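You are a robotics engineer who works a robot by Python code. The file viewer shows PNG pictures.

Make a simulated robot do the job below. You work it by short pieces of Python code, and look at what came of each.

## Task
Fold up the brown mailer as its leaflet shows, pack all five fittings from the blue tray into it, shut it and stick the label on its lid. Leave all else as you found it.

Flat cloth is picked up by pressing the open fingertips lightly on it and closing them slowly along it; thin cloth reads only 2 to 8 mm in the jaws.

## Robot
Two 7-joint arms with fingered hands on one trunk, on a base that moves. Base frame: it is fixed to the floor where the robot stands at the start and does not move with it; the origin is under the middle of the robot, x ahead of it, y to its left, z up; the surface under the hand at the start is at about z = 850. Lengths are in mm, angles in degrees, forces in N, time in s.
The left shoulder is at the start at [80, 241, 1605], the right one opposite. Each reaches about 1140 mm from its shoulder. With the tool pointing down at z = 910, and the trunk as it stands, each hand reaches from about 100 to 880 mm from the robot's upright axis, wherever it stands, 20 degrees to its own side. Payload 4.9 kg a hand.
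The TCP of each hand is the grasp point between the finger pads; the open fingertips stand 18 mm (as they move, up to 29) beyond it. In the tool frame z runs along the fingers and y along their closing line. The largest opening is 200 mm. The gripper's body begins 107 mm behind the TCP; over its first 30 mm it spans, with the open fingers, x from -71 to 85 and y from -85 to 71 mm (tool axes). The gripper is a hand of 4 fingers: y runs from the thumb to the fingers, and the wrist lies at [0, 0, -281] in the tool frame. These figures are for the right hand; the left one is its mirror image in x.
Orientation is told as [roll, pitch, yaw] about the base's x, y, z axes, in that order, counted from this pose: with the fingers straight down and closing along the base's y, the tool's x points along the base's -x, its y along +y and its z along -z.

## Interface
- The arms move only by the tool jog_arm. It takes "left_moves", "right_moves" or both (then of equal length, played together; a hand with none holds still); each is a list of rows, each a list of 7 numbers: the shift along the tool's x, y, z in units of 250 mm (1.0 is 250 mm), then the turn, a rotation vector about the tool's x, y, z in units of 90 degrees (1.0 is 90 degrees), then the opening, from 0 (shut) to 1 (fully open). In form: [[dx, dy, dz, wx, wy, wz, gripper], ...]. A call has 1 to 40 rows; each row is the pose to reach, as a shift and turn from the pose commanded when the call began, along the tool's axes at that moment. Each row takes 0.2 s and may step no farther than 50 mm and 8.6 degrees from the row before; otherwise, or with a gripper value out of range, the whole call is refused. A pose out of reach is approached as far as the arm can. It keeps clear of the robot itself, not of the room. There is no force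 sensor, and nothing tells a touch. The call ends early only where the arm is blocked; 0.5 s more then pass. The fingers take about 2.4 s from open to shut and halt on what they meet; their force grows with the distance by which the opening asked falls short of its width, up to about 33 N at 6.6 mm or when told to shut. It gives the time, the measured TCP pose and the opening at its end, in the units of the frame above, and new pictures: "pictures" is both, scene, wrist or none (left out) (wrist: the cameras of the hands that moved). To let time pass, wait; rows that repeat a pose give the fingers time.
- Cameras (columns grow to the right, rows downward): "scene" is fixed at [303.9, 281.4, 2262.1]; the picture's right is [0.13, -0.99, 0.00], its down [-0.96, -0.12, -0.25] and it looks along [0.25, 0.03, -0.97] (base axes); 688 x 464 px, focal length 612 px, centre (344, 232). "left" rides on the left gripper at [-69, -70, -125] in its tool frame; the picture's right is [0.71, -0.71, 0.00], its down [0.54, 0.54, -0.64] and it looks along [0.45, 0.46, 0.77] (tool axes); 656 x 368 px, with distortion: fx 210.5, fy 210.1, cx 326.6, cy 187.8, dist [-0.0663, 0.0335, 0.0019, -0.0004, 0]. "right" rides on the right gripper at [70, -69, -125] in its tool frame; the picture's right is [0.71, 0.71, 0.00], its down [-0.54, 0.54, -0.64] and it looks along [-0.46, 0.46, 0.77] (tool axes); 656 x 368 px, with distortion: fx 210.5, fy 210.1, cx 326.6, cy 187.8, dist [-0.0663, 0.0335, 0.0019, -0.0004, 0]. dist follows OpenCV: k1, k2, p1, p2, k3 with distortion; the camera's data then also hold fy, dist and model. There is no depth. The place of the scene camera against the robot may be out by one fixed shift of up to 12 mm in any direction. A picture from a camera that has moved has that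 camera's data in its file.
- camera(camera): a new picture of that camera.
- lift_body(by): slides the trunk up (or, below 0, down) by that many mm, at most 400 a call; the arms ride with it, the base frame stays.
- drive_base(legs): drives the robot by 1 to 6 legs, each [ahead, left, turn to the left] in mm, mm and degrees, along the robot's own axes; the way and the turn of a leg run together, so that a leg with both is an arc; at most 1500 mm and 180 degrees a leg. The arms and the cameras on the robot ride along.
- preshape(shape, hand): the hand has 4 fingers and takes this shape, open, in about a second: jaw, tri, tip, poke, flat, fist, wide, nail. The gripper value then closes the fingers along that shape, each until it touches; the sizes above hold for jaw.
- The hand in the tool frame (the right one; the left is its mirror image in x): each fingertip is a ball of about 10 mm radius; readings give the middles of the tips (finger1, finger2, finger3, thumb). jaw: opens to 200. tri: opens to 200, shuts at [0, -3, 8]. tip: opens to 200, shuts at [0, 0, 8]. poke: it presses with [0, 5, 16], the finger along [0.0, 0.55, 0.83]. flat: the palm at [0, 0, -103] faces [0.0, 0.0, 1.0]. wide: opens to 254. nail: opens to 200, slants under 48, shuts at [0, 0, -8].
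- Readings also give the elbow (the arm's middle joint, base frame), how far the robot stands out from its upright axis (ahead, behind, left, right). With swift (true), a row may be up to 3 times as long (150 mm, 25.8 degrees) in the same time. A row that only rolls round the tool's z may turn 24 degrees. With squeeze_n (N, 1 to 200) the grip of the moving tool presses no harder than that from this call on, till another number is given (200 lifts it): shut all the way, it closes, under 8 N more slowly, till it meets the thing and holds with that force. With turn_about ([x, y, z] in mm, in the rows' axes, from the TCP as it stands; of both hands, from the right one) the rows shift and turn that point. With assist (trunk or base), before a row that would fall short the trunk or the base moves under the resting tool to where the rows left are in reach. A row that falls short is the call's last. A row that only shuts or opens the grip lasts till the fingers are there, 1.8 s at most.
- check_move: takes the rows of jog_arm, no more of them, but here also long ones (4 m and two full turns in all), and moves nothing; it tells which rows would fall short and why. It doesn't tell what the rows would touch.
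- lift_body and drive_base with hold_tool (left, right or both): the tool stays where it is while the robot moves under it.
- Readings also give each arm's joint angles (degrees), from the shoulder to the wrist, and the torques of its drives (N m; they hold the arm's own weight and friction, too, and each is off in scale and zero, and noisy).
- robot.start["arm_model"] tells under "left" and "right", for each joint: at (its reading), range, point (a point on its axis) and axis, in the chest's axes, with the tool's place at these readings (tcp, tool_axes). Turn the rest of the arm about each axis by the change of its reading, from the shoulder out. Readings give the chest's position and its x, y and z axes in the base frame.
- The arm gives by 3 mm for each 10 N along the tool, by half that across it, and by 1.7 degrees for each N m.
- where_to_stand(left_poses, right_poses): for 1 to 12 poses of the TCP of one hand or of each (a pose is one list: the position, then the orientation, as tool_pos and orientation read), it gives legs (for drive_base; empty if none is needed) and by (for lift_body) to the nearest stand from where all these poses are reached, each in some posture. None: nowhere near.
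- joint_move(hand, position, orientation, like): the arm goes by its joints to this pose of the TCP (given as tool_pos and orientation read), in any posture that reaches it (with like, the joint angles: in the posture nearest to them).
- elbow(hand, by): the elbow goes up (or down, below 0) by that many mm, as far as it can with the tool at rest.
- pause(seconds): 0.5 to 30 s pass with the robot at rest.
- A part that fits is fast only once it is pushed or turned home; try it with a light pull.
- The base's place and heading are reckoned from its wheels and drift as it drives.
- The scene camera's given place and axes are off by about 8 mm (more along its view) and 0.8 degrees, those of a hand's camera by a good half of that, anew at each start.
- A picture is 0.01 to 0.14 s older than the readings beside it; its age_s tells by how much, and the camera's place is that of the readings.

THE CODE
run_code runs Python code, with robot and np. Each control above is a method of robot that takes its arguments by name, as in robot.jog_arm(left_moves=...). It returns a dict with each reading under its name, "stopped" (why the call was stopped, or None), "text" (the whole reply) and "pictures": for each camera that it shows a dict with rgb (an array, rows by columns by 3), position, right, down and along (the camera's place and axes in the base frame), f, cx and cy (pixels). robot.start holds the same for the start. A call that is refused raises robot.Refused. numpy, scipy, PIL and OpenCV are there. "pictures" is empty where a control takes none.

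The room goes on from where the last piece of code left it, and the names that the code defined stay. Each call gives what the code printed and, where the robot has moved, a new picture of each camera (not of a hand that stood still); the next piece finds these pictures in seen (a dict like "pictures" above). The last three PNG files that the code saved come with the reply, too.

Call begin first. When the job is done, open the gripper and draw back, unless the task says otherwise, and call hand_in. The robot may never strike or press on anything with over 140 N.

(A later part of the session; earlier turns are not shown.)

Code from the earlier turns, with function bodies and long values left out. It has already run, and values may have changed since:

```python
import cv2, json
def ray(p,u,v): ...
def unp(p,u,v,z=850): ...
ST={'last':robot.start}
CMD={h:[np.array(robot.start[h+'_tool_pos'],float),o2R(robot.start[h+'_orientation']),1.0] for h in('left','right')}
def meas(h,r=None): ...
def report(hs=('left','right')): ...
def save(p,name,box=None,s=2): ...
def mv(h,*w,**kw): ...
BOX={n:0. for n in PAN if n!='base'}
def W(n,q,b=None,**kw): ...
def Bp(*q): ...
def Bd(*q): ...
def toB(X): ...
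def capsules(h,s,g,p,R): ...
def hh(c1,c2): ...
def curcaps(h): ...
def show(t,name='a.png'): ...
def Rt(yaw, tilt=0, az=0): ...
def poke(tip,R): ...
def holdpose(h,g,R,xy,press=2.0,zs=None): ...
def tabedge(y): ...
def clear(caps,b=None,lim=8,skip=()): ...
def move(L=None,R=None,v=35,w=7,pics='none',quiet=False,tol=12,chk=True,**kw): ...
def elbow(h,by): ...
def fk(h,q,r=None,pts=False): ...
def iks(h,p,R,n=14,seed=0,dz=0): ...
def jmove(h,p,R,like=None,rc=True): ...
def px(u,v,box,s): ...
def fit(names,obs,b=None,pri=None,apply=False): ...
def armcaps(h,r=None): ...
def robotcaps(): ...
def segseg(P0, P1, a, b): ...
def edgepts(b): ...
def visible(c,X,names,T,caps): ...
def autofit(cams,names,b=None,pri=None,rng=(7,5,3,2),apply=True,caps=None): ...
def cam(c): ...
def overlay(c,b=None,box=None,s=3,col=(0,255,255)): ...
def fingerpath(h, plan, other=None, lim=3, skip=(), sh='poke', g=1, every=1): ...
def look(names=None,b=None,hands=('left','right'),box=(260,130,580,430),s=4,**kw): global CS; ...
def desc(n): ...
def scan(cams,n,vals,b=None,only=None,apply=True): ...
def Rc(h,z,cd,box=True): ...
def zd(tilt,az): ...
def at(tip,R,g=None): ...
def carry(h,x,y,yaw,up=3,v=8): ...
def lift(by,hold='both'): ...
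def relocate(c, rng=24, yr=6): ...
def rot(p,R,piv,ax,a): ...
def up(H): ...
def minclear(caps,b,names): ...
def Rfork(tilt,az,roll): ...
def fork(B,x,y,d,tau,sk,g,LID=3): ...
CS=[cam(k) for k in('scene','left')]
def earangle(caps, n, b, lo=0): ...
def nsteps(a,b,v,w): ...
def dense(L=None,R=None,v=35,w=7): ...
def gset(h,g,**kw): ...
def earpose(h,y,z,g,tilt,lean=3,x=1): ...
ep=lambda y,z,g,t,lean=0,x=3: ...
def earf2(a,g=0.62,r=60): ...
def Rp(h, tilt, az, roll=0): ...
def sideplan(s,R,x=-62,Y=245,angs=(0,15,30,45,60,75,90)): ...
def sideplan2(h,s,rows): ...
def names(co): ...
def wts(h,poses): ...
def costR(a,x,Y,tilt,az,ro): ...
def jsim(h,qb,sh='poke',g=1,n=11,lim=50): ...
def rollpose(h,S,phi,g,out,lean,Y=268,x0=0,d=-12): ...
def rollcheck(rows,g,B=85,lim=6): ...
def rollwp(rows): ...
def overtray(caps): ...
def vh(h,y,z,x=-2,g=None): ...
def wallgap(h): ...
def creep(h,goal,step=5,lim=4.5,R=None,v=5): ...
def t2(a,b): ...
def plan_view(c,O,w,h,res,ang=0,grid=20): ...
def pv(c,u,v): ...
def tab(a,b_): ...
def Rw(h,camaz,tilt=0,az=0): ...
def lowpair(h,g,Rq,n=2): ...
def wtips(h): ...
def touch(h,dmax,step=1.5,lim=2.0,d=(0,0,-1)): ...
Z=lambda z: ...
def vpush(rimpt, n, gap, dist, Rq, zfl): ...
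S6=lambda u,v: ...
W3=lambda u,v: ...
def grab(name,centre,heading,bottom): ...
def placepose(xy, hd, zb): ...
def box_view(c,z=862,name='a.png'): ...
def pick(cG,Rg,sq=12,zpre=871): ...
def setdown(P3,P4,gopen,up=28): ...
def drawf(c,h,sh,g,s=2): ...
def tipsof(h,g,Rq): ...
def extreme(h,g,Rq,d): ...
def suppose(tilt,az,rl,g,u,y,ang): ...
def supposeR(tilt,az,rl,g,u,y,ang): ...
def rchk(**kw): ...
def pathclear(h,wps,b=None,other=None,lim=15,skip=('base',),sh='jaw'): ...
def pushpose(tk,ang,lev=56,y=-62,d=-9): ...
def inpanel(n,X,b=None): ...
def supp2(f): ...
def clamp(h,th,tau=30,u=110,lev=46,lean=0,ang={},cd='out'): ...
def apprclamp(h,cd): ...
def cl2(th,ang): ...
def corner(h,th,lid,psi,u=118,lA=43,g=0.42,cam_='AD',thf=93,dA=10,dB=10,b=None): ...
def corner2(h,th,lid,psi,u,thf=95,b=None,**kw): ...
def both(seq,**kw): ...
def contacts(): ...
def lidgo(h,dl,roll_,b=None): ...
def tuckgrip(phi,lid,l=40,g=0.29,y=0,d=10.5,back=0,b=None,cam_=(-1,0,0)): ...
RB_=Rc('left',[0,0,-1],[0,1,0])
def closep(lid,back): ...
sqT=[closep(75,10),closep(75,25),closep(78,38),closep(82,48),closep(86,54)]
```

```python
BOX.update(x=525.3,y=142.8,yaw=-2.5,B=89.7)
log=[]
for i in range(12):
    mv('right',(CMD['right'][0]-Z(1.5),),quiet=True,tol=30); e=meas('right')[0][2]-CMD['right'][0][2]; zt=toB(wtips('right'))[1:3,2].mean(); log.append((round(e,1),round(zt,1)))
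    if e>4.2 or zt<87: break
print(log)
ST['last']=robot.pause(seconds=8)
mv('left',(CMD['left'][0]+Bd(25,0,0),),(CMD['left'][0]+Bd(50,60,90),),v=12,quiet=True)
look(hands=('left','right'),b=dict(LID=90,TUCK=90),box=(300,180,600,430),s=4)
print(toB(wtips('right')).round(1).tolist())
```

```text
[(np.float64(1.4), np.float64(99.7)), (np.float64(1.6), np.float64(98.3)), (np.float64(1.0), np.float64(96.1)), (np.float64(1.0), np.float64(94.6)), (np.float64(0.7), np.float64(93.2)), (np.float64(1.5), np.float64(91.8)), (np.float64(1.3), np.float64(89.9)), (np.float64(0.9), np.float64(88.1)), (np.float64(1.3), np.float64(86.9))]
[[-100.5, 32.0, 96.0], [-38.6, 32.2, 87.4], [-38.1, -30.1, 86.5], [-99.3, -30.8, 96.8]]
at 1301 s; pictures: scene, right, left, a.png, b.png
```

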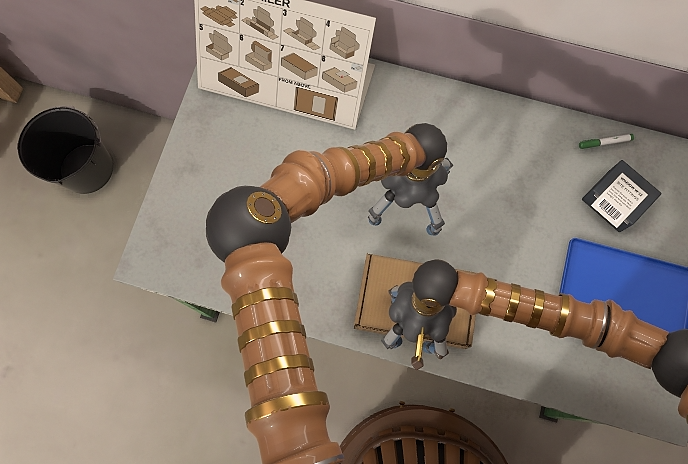

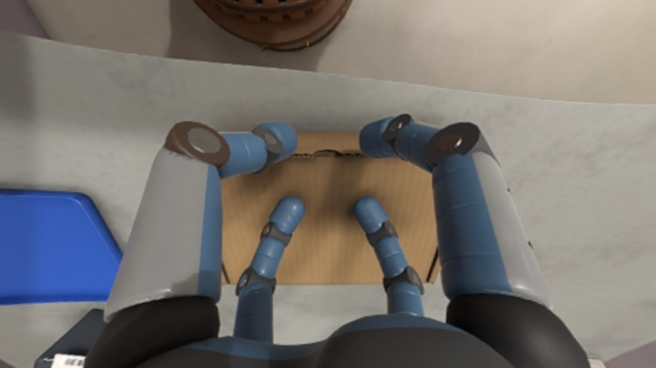

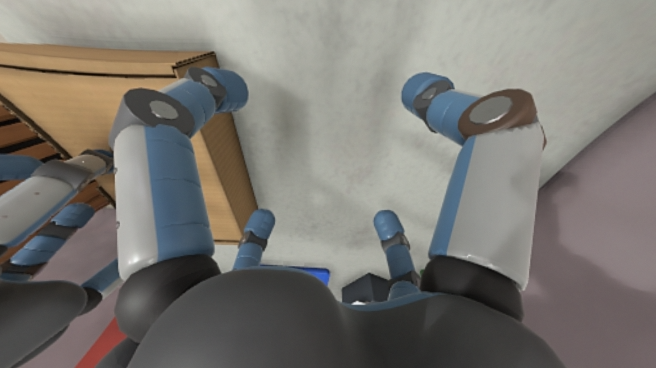

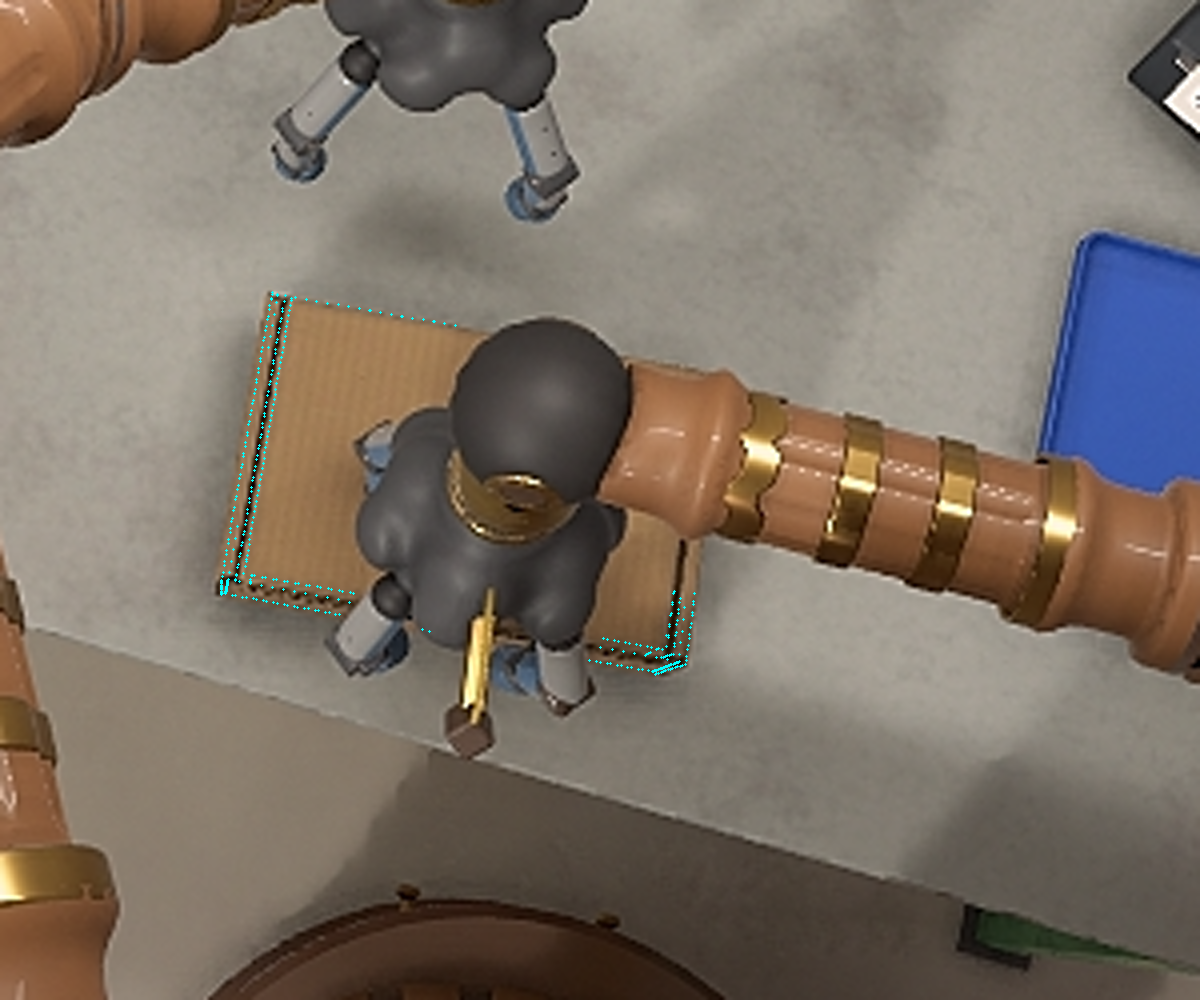

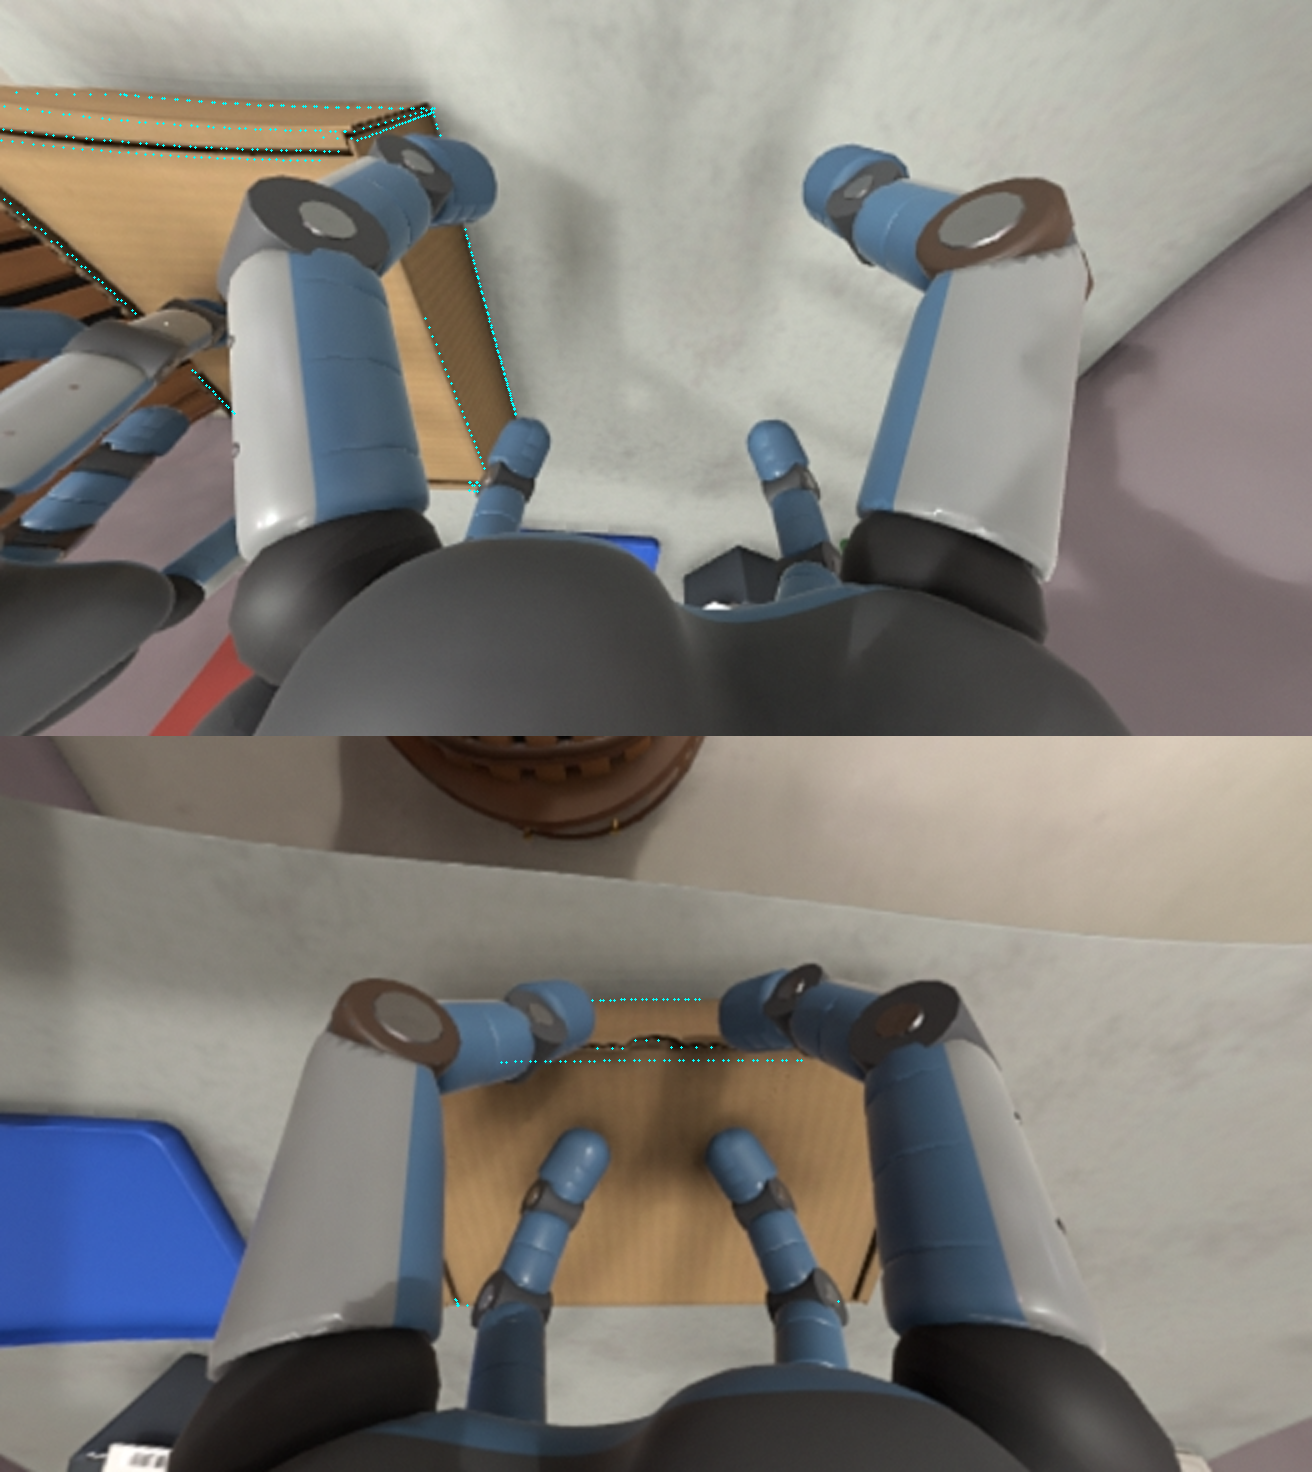

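```python
log=[]
for i in range(5):
    mv('right',(CMD['right'][0]-Z(1.2),),quiet=True,tol=30); e=meas('right')[0][2]-CMD['right'][0][2]; zt=toB(wtips('right'))[1:3,2].mean(); log.append((float(round(e,1)),float(round(zt,1))))
    if e>3.0 or zt<83.5: break
print(log)
pV=at(Bp(-10,265,30),RB_)[0]
Lw=[(Bp(190,265,140),None,1.0),(pV+Z(90),),(pV,)]; print(pathclear('left',Lw,other=curcaps('right'),b={**BOX,'LID':90,'TUCK':90}))
mv('left',*Lw,v=25,quiet=True); cs=[cam('left')]
mv('right',(CMD['right'][0]+Z(10),),v=2,quiet=True); mv('right',(CMD['right'][0]+Z(50),),v=10,quiet=True); cs.append(cam('left'))
mv('right',(np.array([470,-120,1040.]),Rw('right',180)),v=25,quiet=True); ST['last']=robot.pause(seconds=10); cs.append(cam('left'))
show(np.vstack([cv2.resize(c['rgb'][130:260,210:450],None,fx=4,fy=4,interpolation=cv2.INTER_CUBIC) for c in cs]),'c.png')
look(['x','y','yaw','B','LID'],dict(LID=90,TUCK=90),hands=('left','right'),box=(300,180,600,430),s=4,pri={'x':3,'y':3,'yaw':2,'B':1,'LID':3},rng=(4,3,2))
```

```text
[(2.2, 86.8), (3.2, 87.2)]
({}, (108.4, 'f2a', 'palm'))
{'x': '523.8±0.3', 'y': '143.2±0.3', 'yaw': '-2.4±0.1', 'B': '89.6±0.4', 'LID': '95.3±1.5'} n [368, 25, 244] med 0.66
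at 1323 s; pictures: scene, right, left, c.png, a.png, b.png
```

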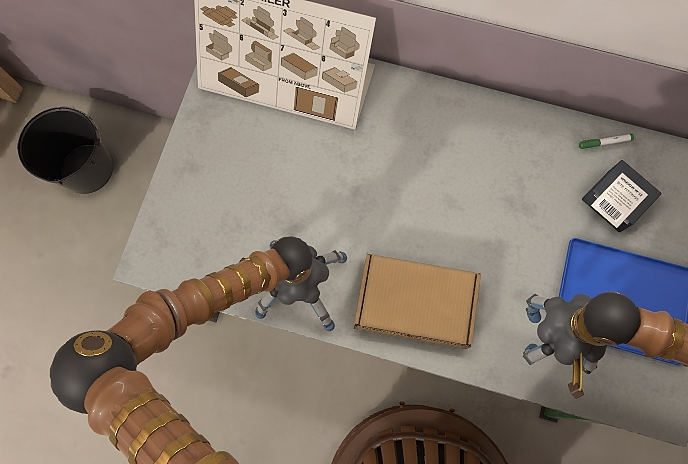

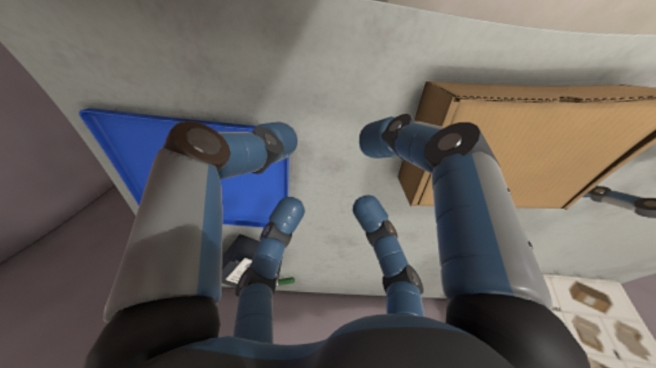

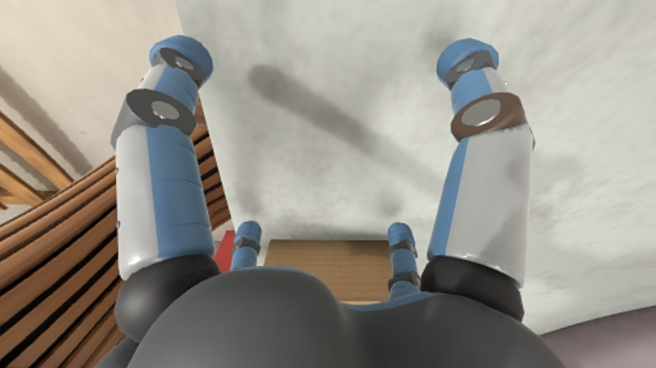

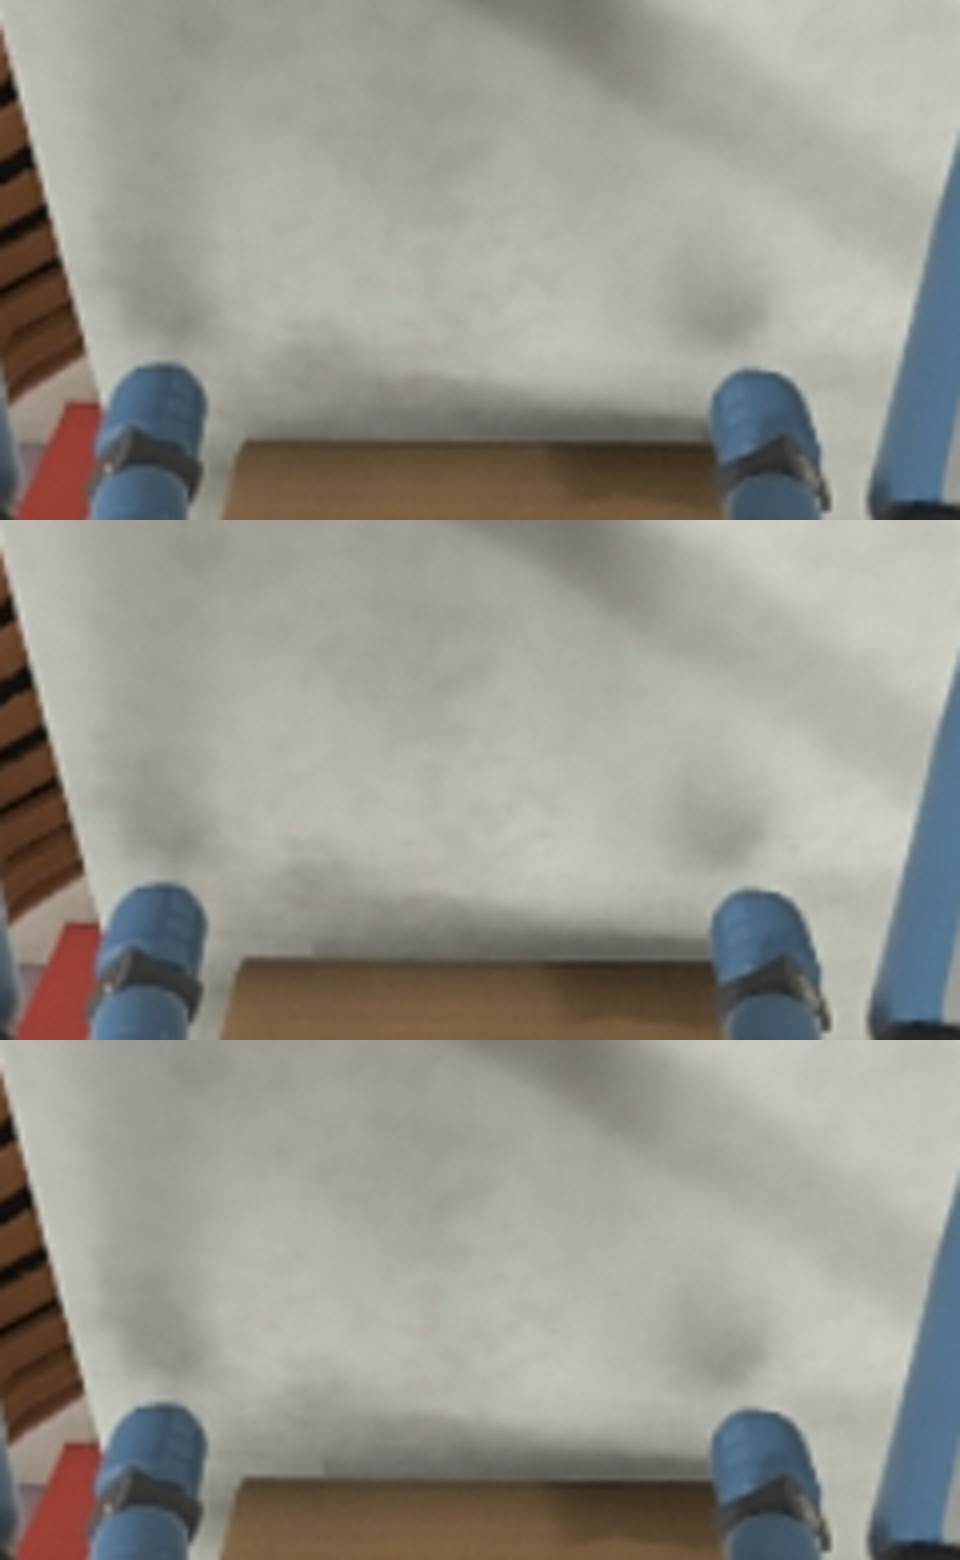

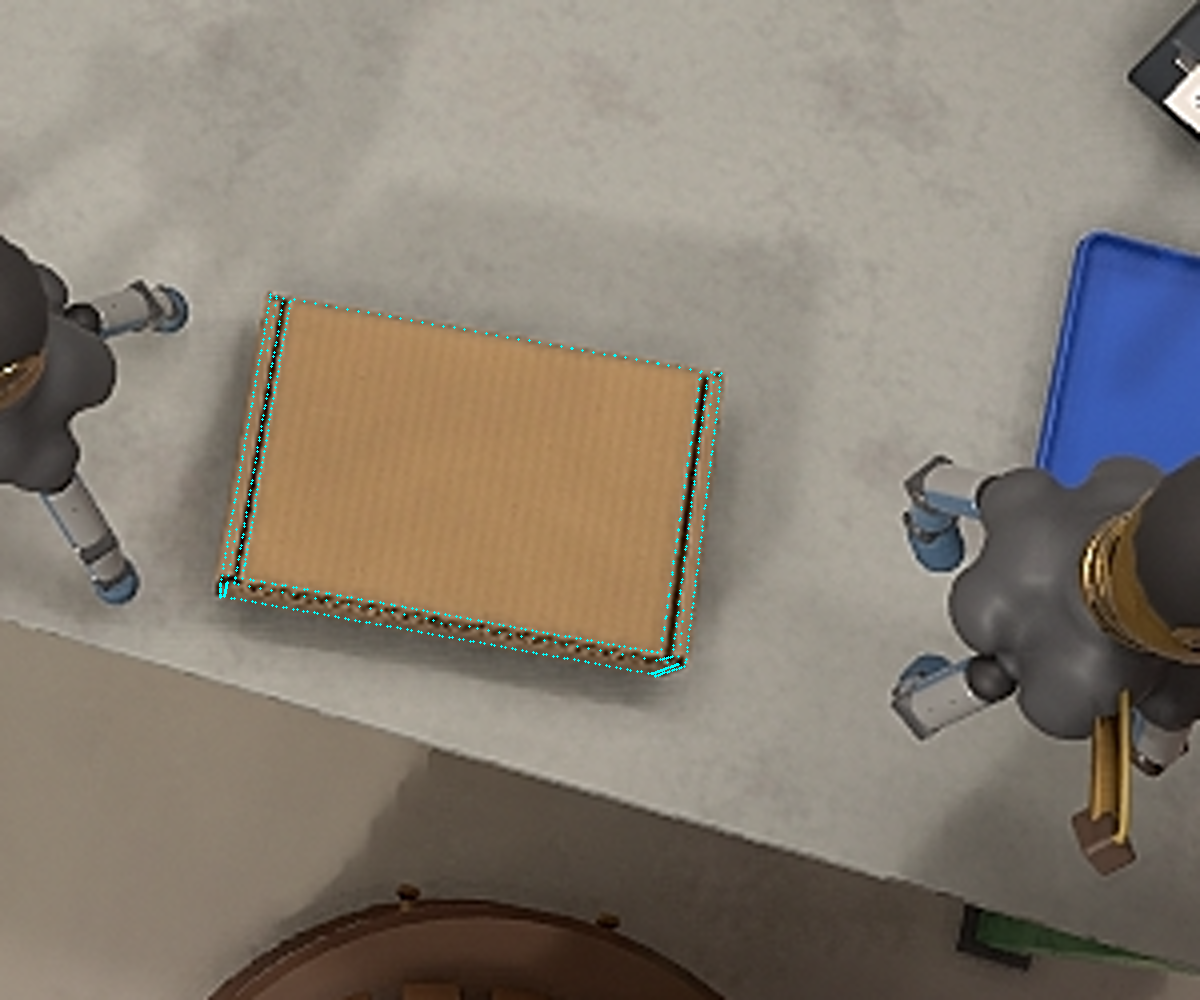

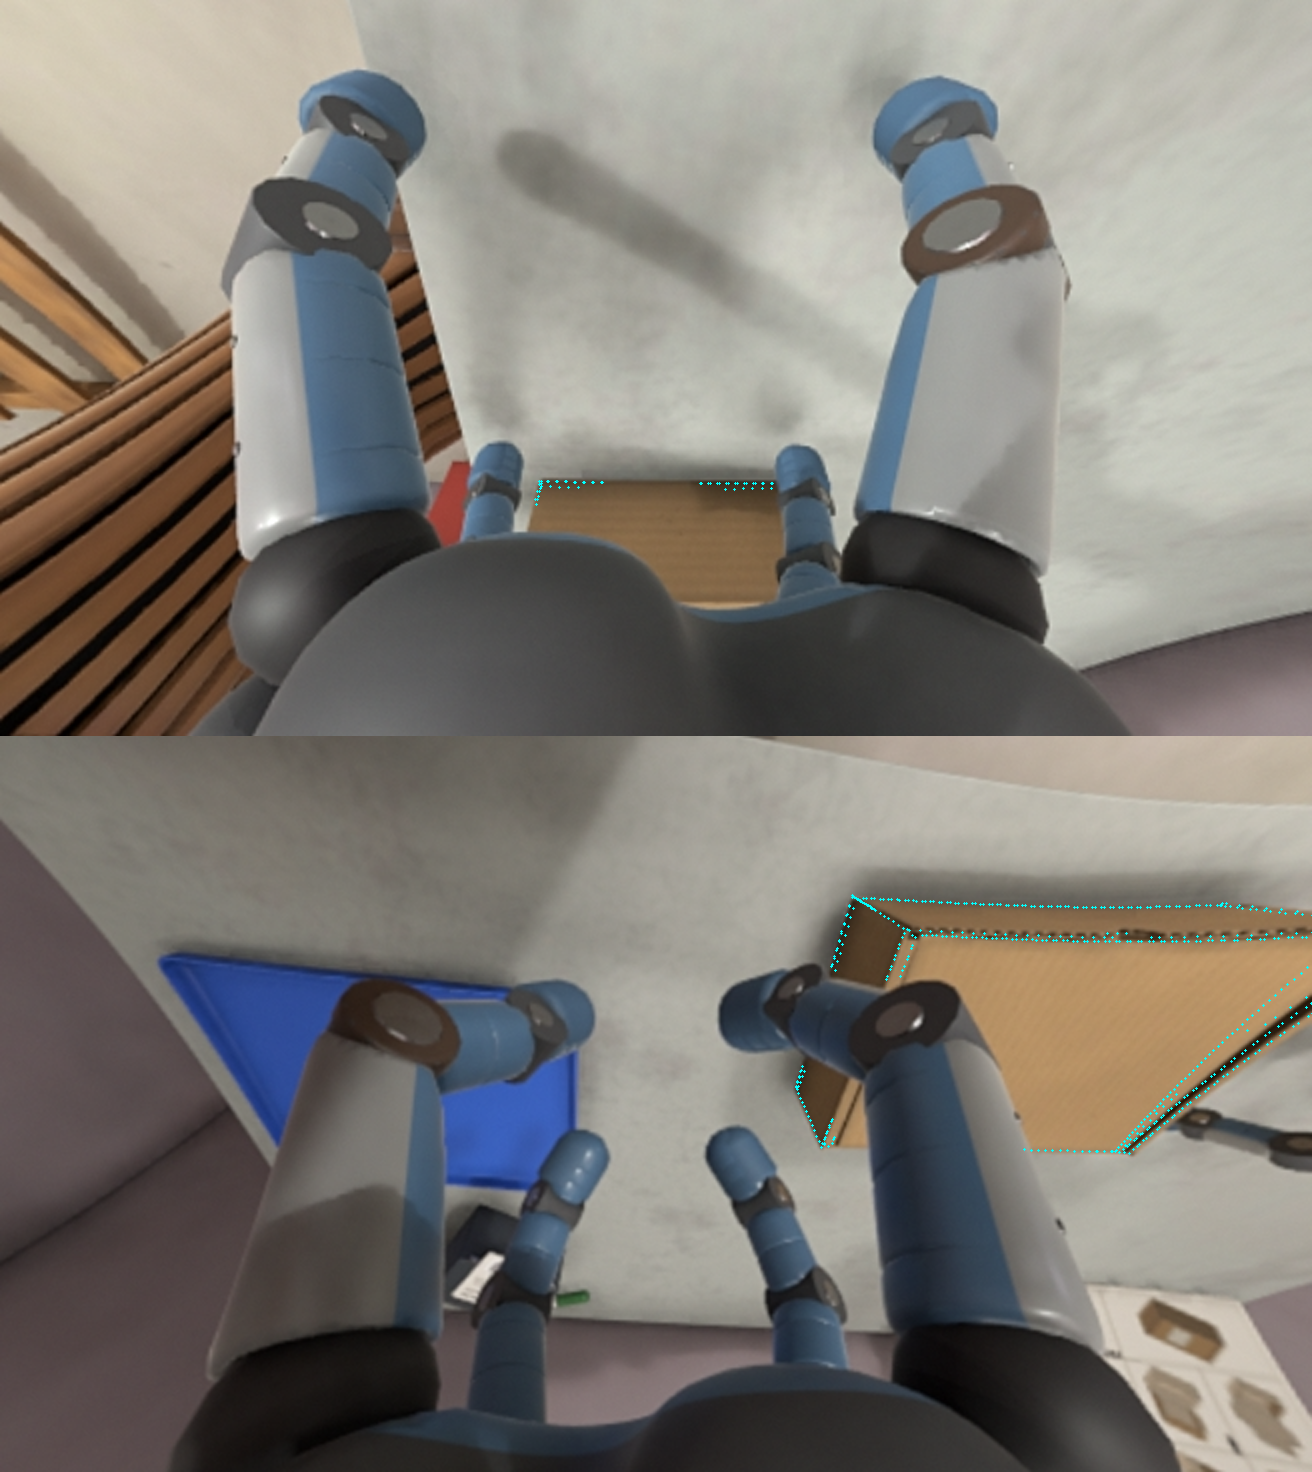

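```python
BOX.update(LID=91,TUCK=90,WL=90,WR=90)
c=cam('scene'); save(c,'a.png',(560,130,688,260),8)
for uv in ((356,128),(375,17),(197,88)): print(uv,unp(c,*uv,850).round() if True else '')
```

```text
(356, 128) [947. 336. 850.]
(375, 17) [1271.  327.  850.]
(197, 88) [1003.  755.  850.]
at 1323 s; pictures: a.png
```

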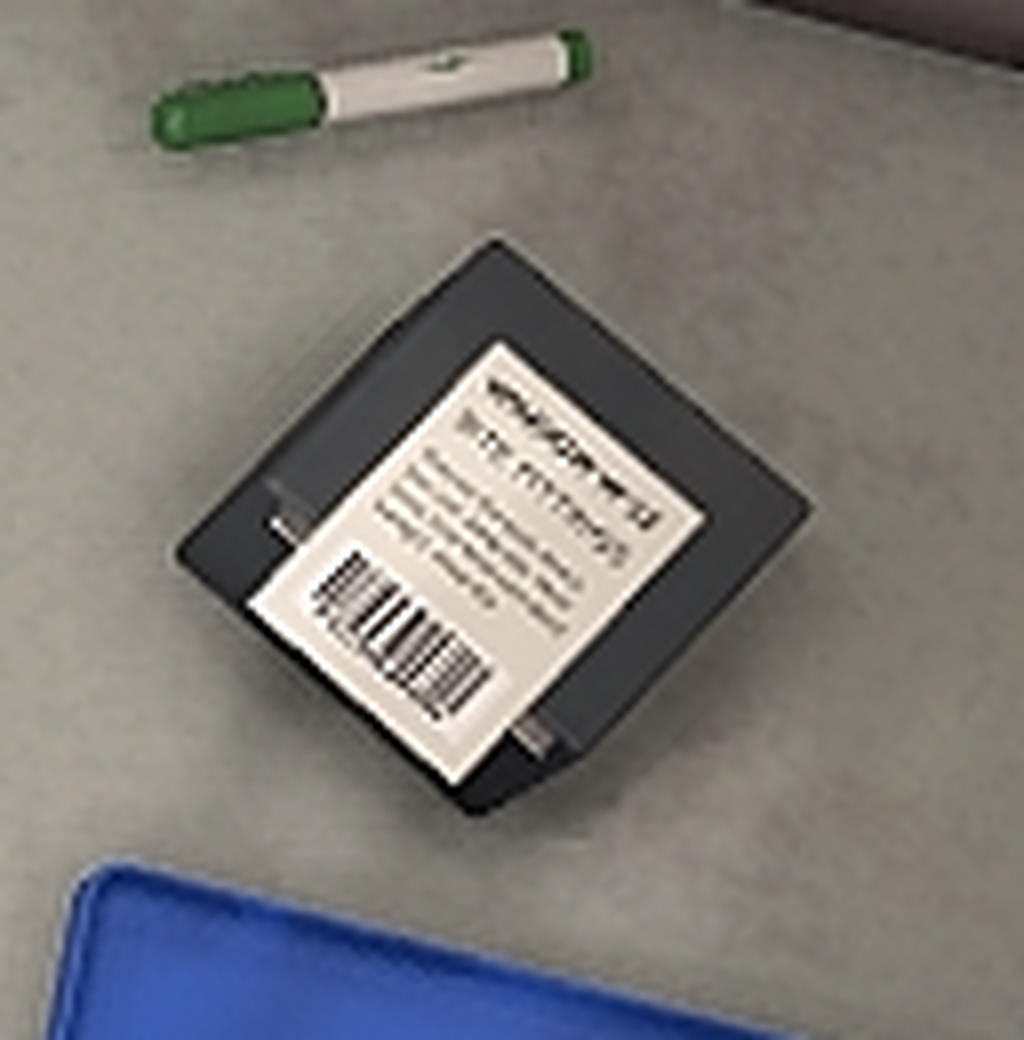

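```python
RLf=Rw('left',172,45,-8)
Lw=[(CMD['left'][0]+Z(140),),(np.array([720,430,1060.]),RLf),(np.array([865,430,1020.]),RLf)]
Rd1=Rw('right',135); Rw_=[(np.array([620,-200,1060.]),Rd1,1.0),(np.array([790,-270,1020.]),Rd1)]
print(rchk(L=Lw),rchk(R=Rw_))
mv('left',*Lw,v=25,w=8); mv('right',*Rw_,v=25,w=8)
cLf=cam('left'); cD1=cam('right'); save(cLf,'a.png',(190,60,470,300),5); show(plan_view(cD1,np.array([820,-290,927.]),1000,1000,1/5,grid=20),'b.png')
```

```text
every row is in reach every row is in reach
left pos [ 864.6  430.3 1020.3] o [  35.2   29.9 -133.3] err [-0.4  0.3  0.3] [-0.   0.1 -0. ] w 199.9 q [65, 50, -90, 77, -138, 37, 147] t 1328.3
right pos [ 789.8 -269.5 1019.5] o [ -0.4   0.1 -89.7] err [-0.2  0.5 -0.5] [0.1 0.4 0.3] w 199.0 q [37, 62, -87, 67, 63, -82, 31] t 1333.2
at 1333 s; pictures: scene, right, left, a.png, b.png
```

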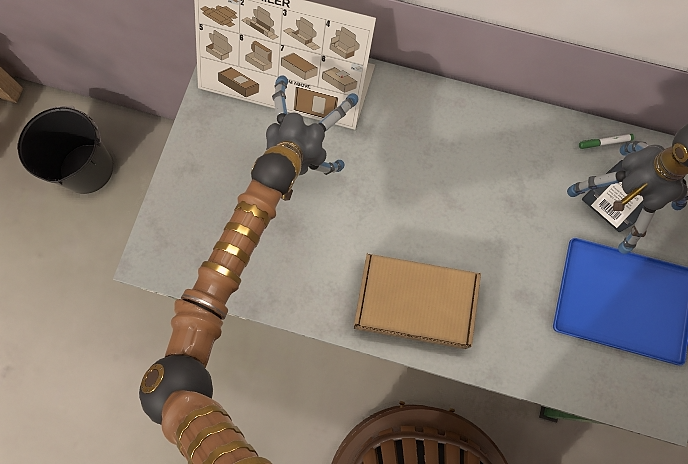

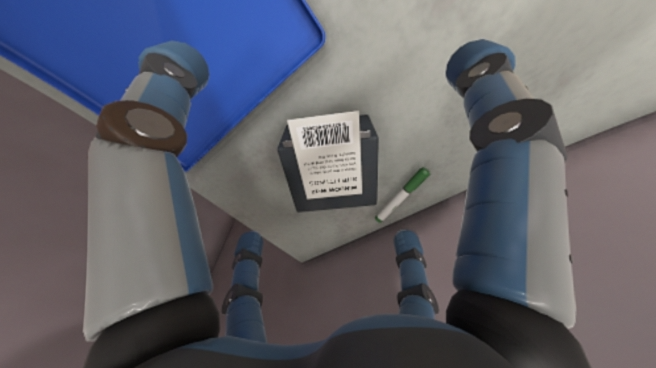

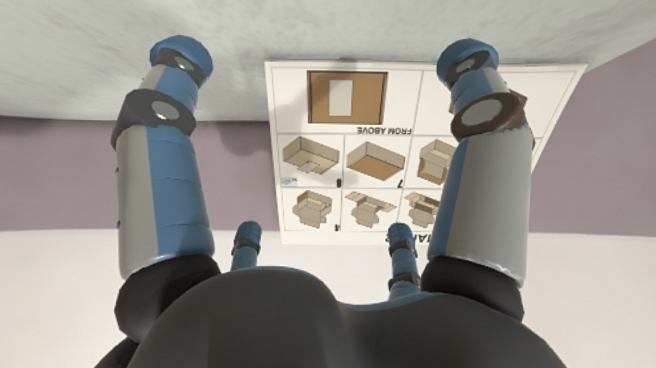

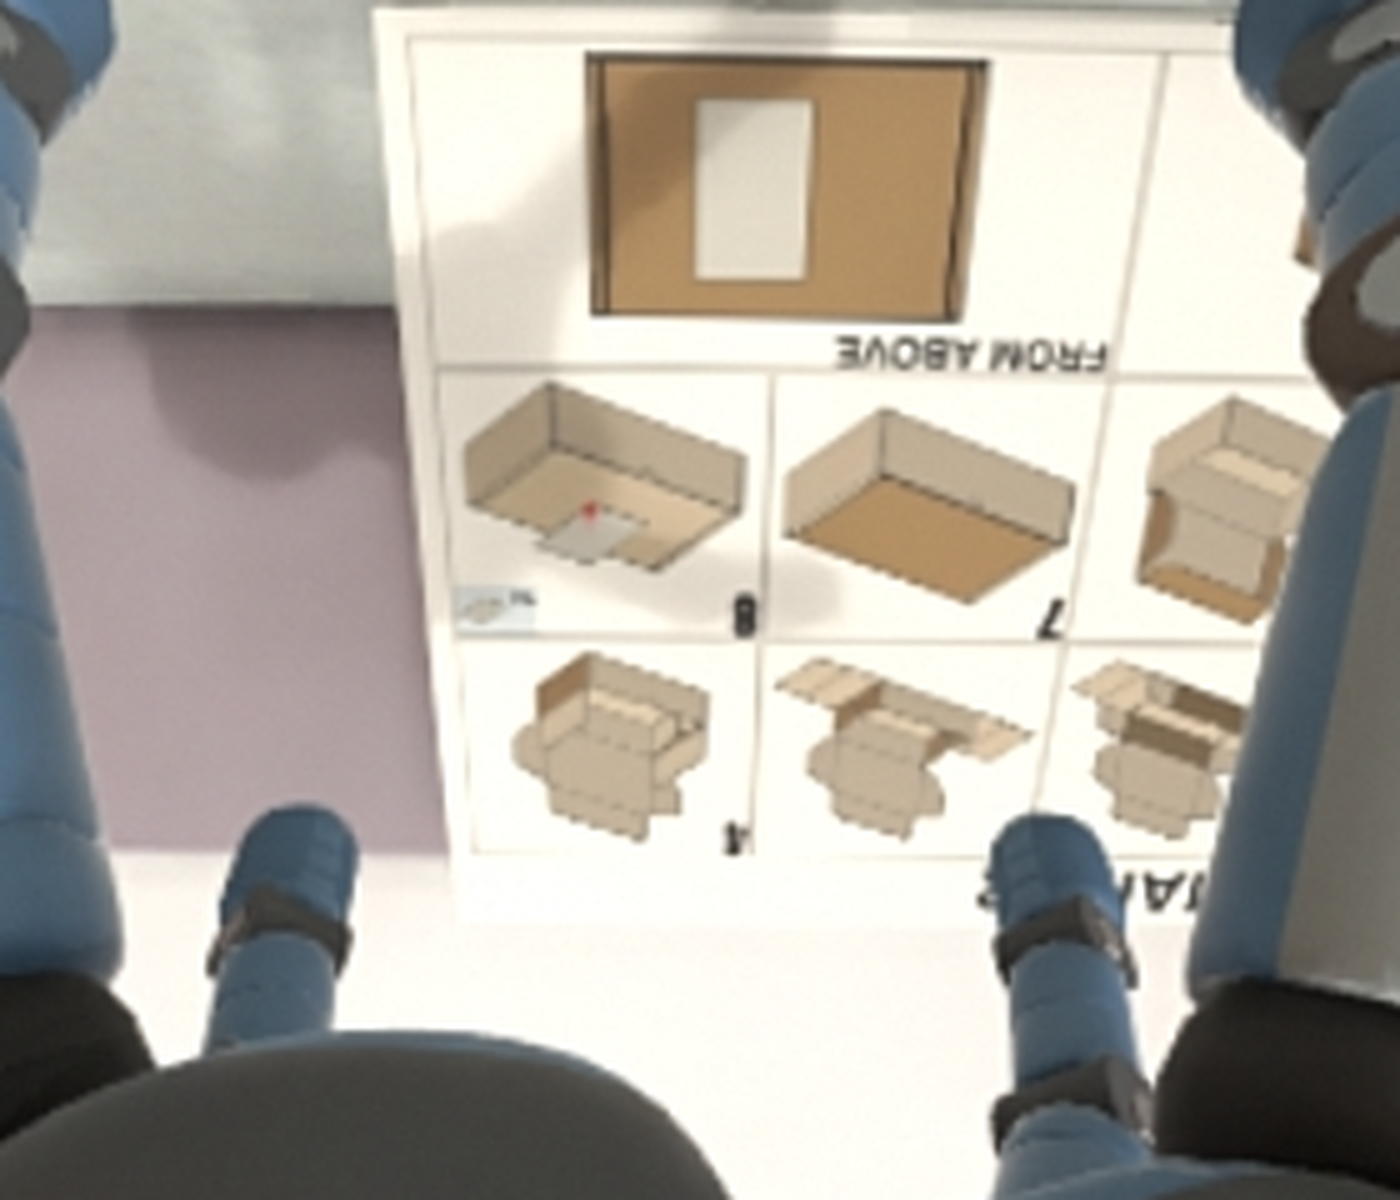

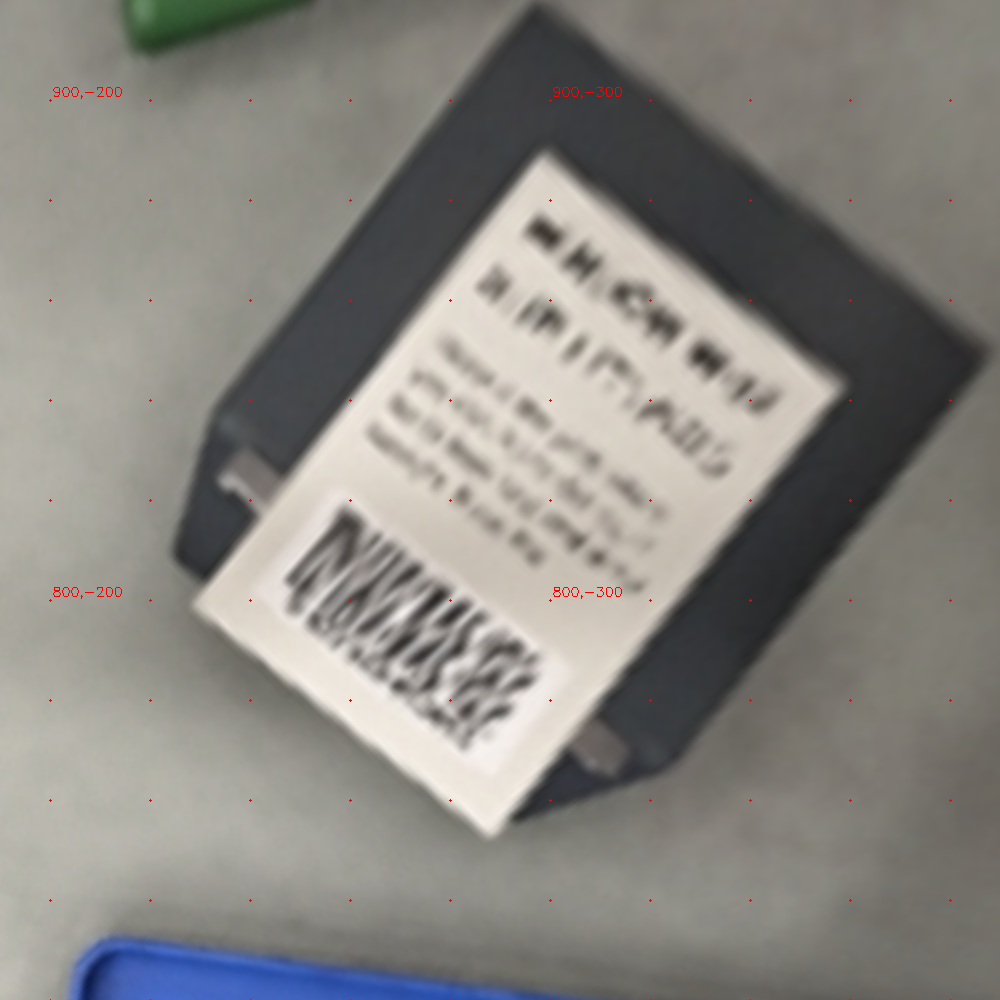

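```python
def und(c,pts): return np.array([(lambda d:(d@c['right']/(d@c['along']),d@c['down']/(d@c['along'])))(ray(c,190+(u+.5)/5-.5,60+(v+.5)/5-.5)) for u,v in pts],np.float32)
Hm=cv2.getPerspectiveTransform(und(cLf,[(587,53),(991,60),(961,323),(591,317)]),np.float32([(-82.5,-128),(-82.5,128),(82.5,128),(82.5,-128)]))
Lc=cv2.perspectiveTransform(und(cLf,[(697,100),(814,100),(807,281),(696,279)])[None],Hm)[0]; print(Lc.round(1),Lc.mean(0))
mv('left',(np.array([700,470,1080.]),Rw('left',180)),v=25,w=8,quiet=True)
Rd2=Rw('right',232); Rw_=[(np.array([760,-300,1030.]),Rw('right',185)),(np.array([722,-372,1000.]),Rd2),(np.array([715,-378,945.]),Rd2)]
print(rchk(R=Rw_)); print([np.round(e).tolist() for n,a,e,r in capsules('right','jaw',1,Rw_[-1][0],Rd2) if n.endswith('tip')])
```

```text
[[-55.7 -57.9]
 [-56.8  17.1]
 [ 56.4  19.5]
 [ 56.2 -56.1]] [  0.02180004 -19.319633  ]
every row is in reach
[[606.0, -391.0, 937.0], [702.0, -269.0, 937.0], [824.0, -365.0, 937.0], [728.0, -487.0, 937.0]]
at 1335 s; pictures: scene, left
```

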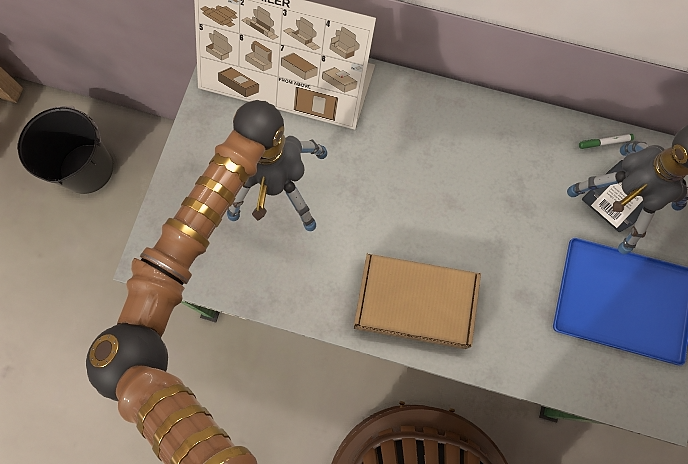

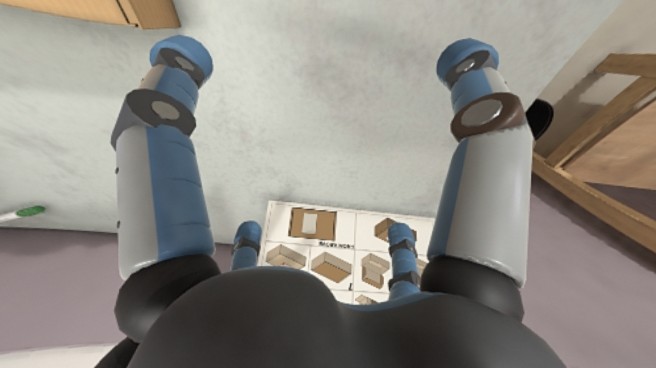

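```python
Rd3=Rw('right',232,50,52)
Rw_=[(np.array([770,-290,1030.]),Rw('right',185)),(np.array([790,-310,1010.]),Rd2)]
mv('right',*Rw_,v=25,w=8); cD2=cam('right')
Rw_=[(np.array([720,-360,1040.]),Rd3),(np.array([712,-362,968.]),Rd3)]
print(rchk(R=Rw_),[np.round(e).tolist() for n,a,e,r in capsules('right','jaw',1,*Rw_[-1]) if n.endswith('tip')])
mv('right',*Rw_,v=20,w=7); cD3=cam('right'); print(cD3['position'].round())
save(cD2,'a.png',(240,90,420,230),6); save(cD3,'b.png',(220,100,420,220),6); save(cD1,'c.png',(260,95,400,225),7)
```

```text
right pos [ 790.  -308.9 1010.2] o [-0.1 -0.2  7.1] err [0.  1.1 0.2] [-0.1 -0.2  0.1] w 199.0 q [40, 68, -98, 66, 72, -74, -67] t 1338.2
every row is in reach [[624.0, -349.0, 903.0], [685.0, -270.0, 1022.0], [808.0, -366.0, 1022.0], [746.0, -444.0, 903.0]]
right pos [ 711.1 -362.9  968. ] o [ 40.4 -32.5  -5.5] err [-0.9 -0.9  0. ] [ 0.3  0.3 -0.1] w 199.0 q [79, 43, -94, 77, 92, -51, -115] t 1341.1
[ 616. -487.  970.]
at 1341 s; pictures: scene, right, a.png, b.png, c.png
```

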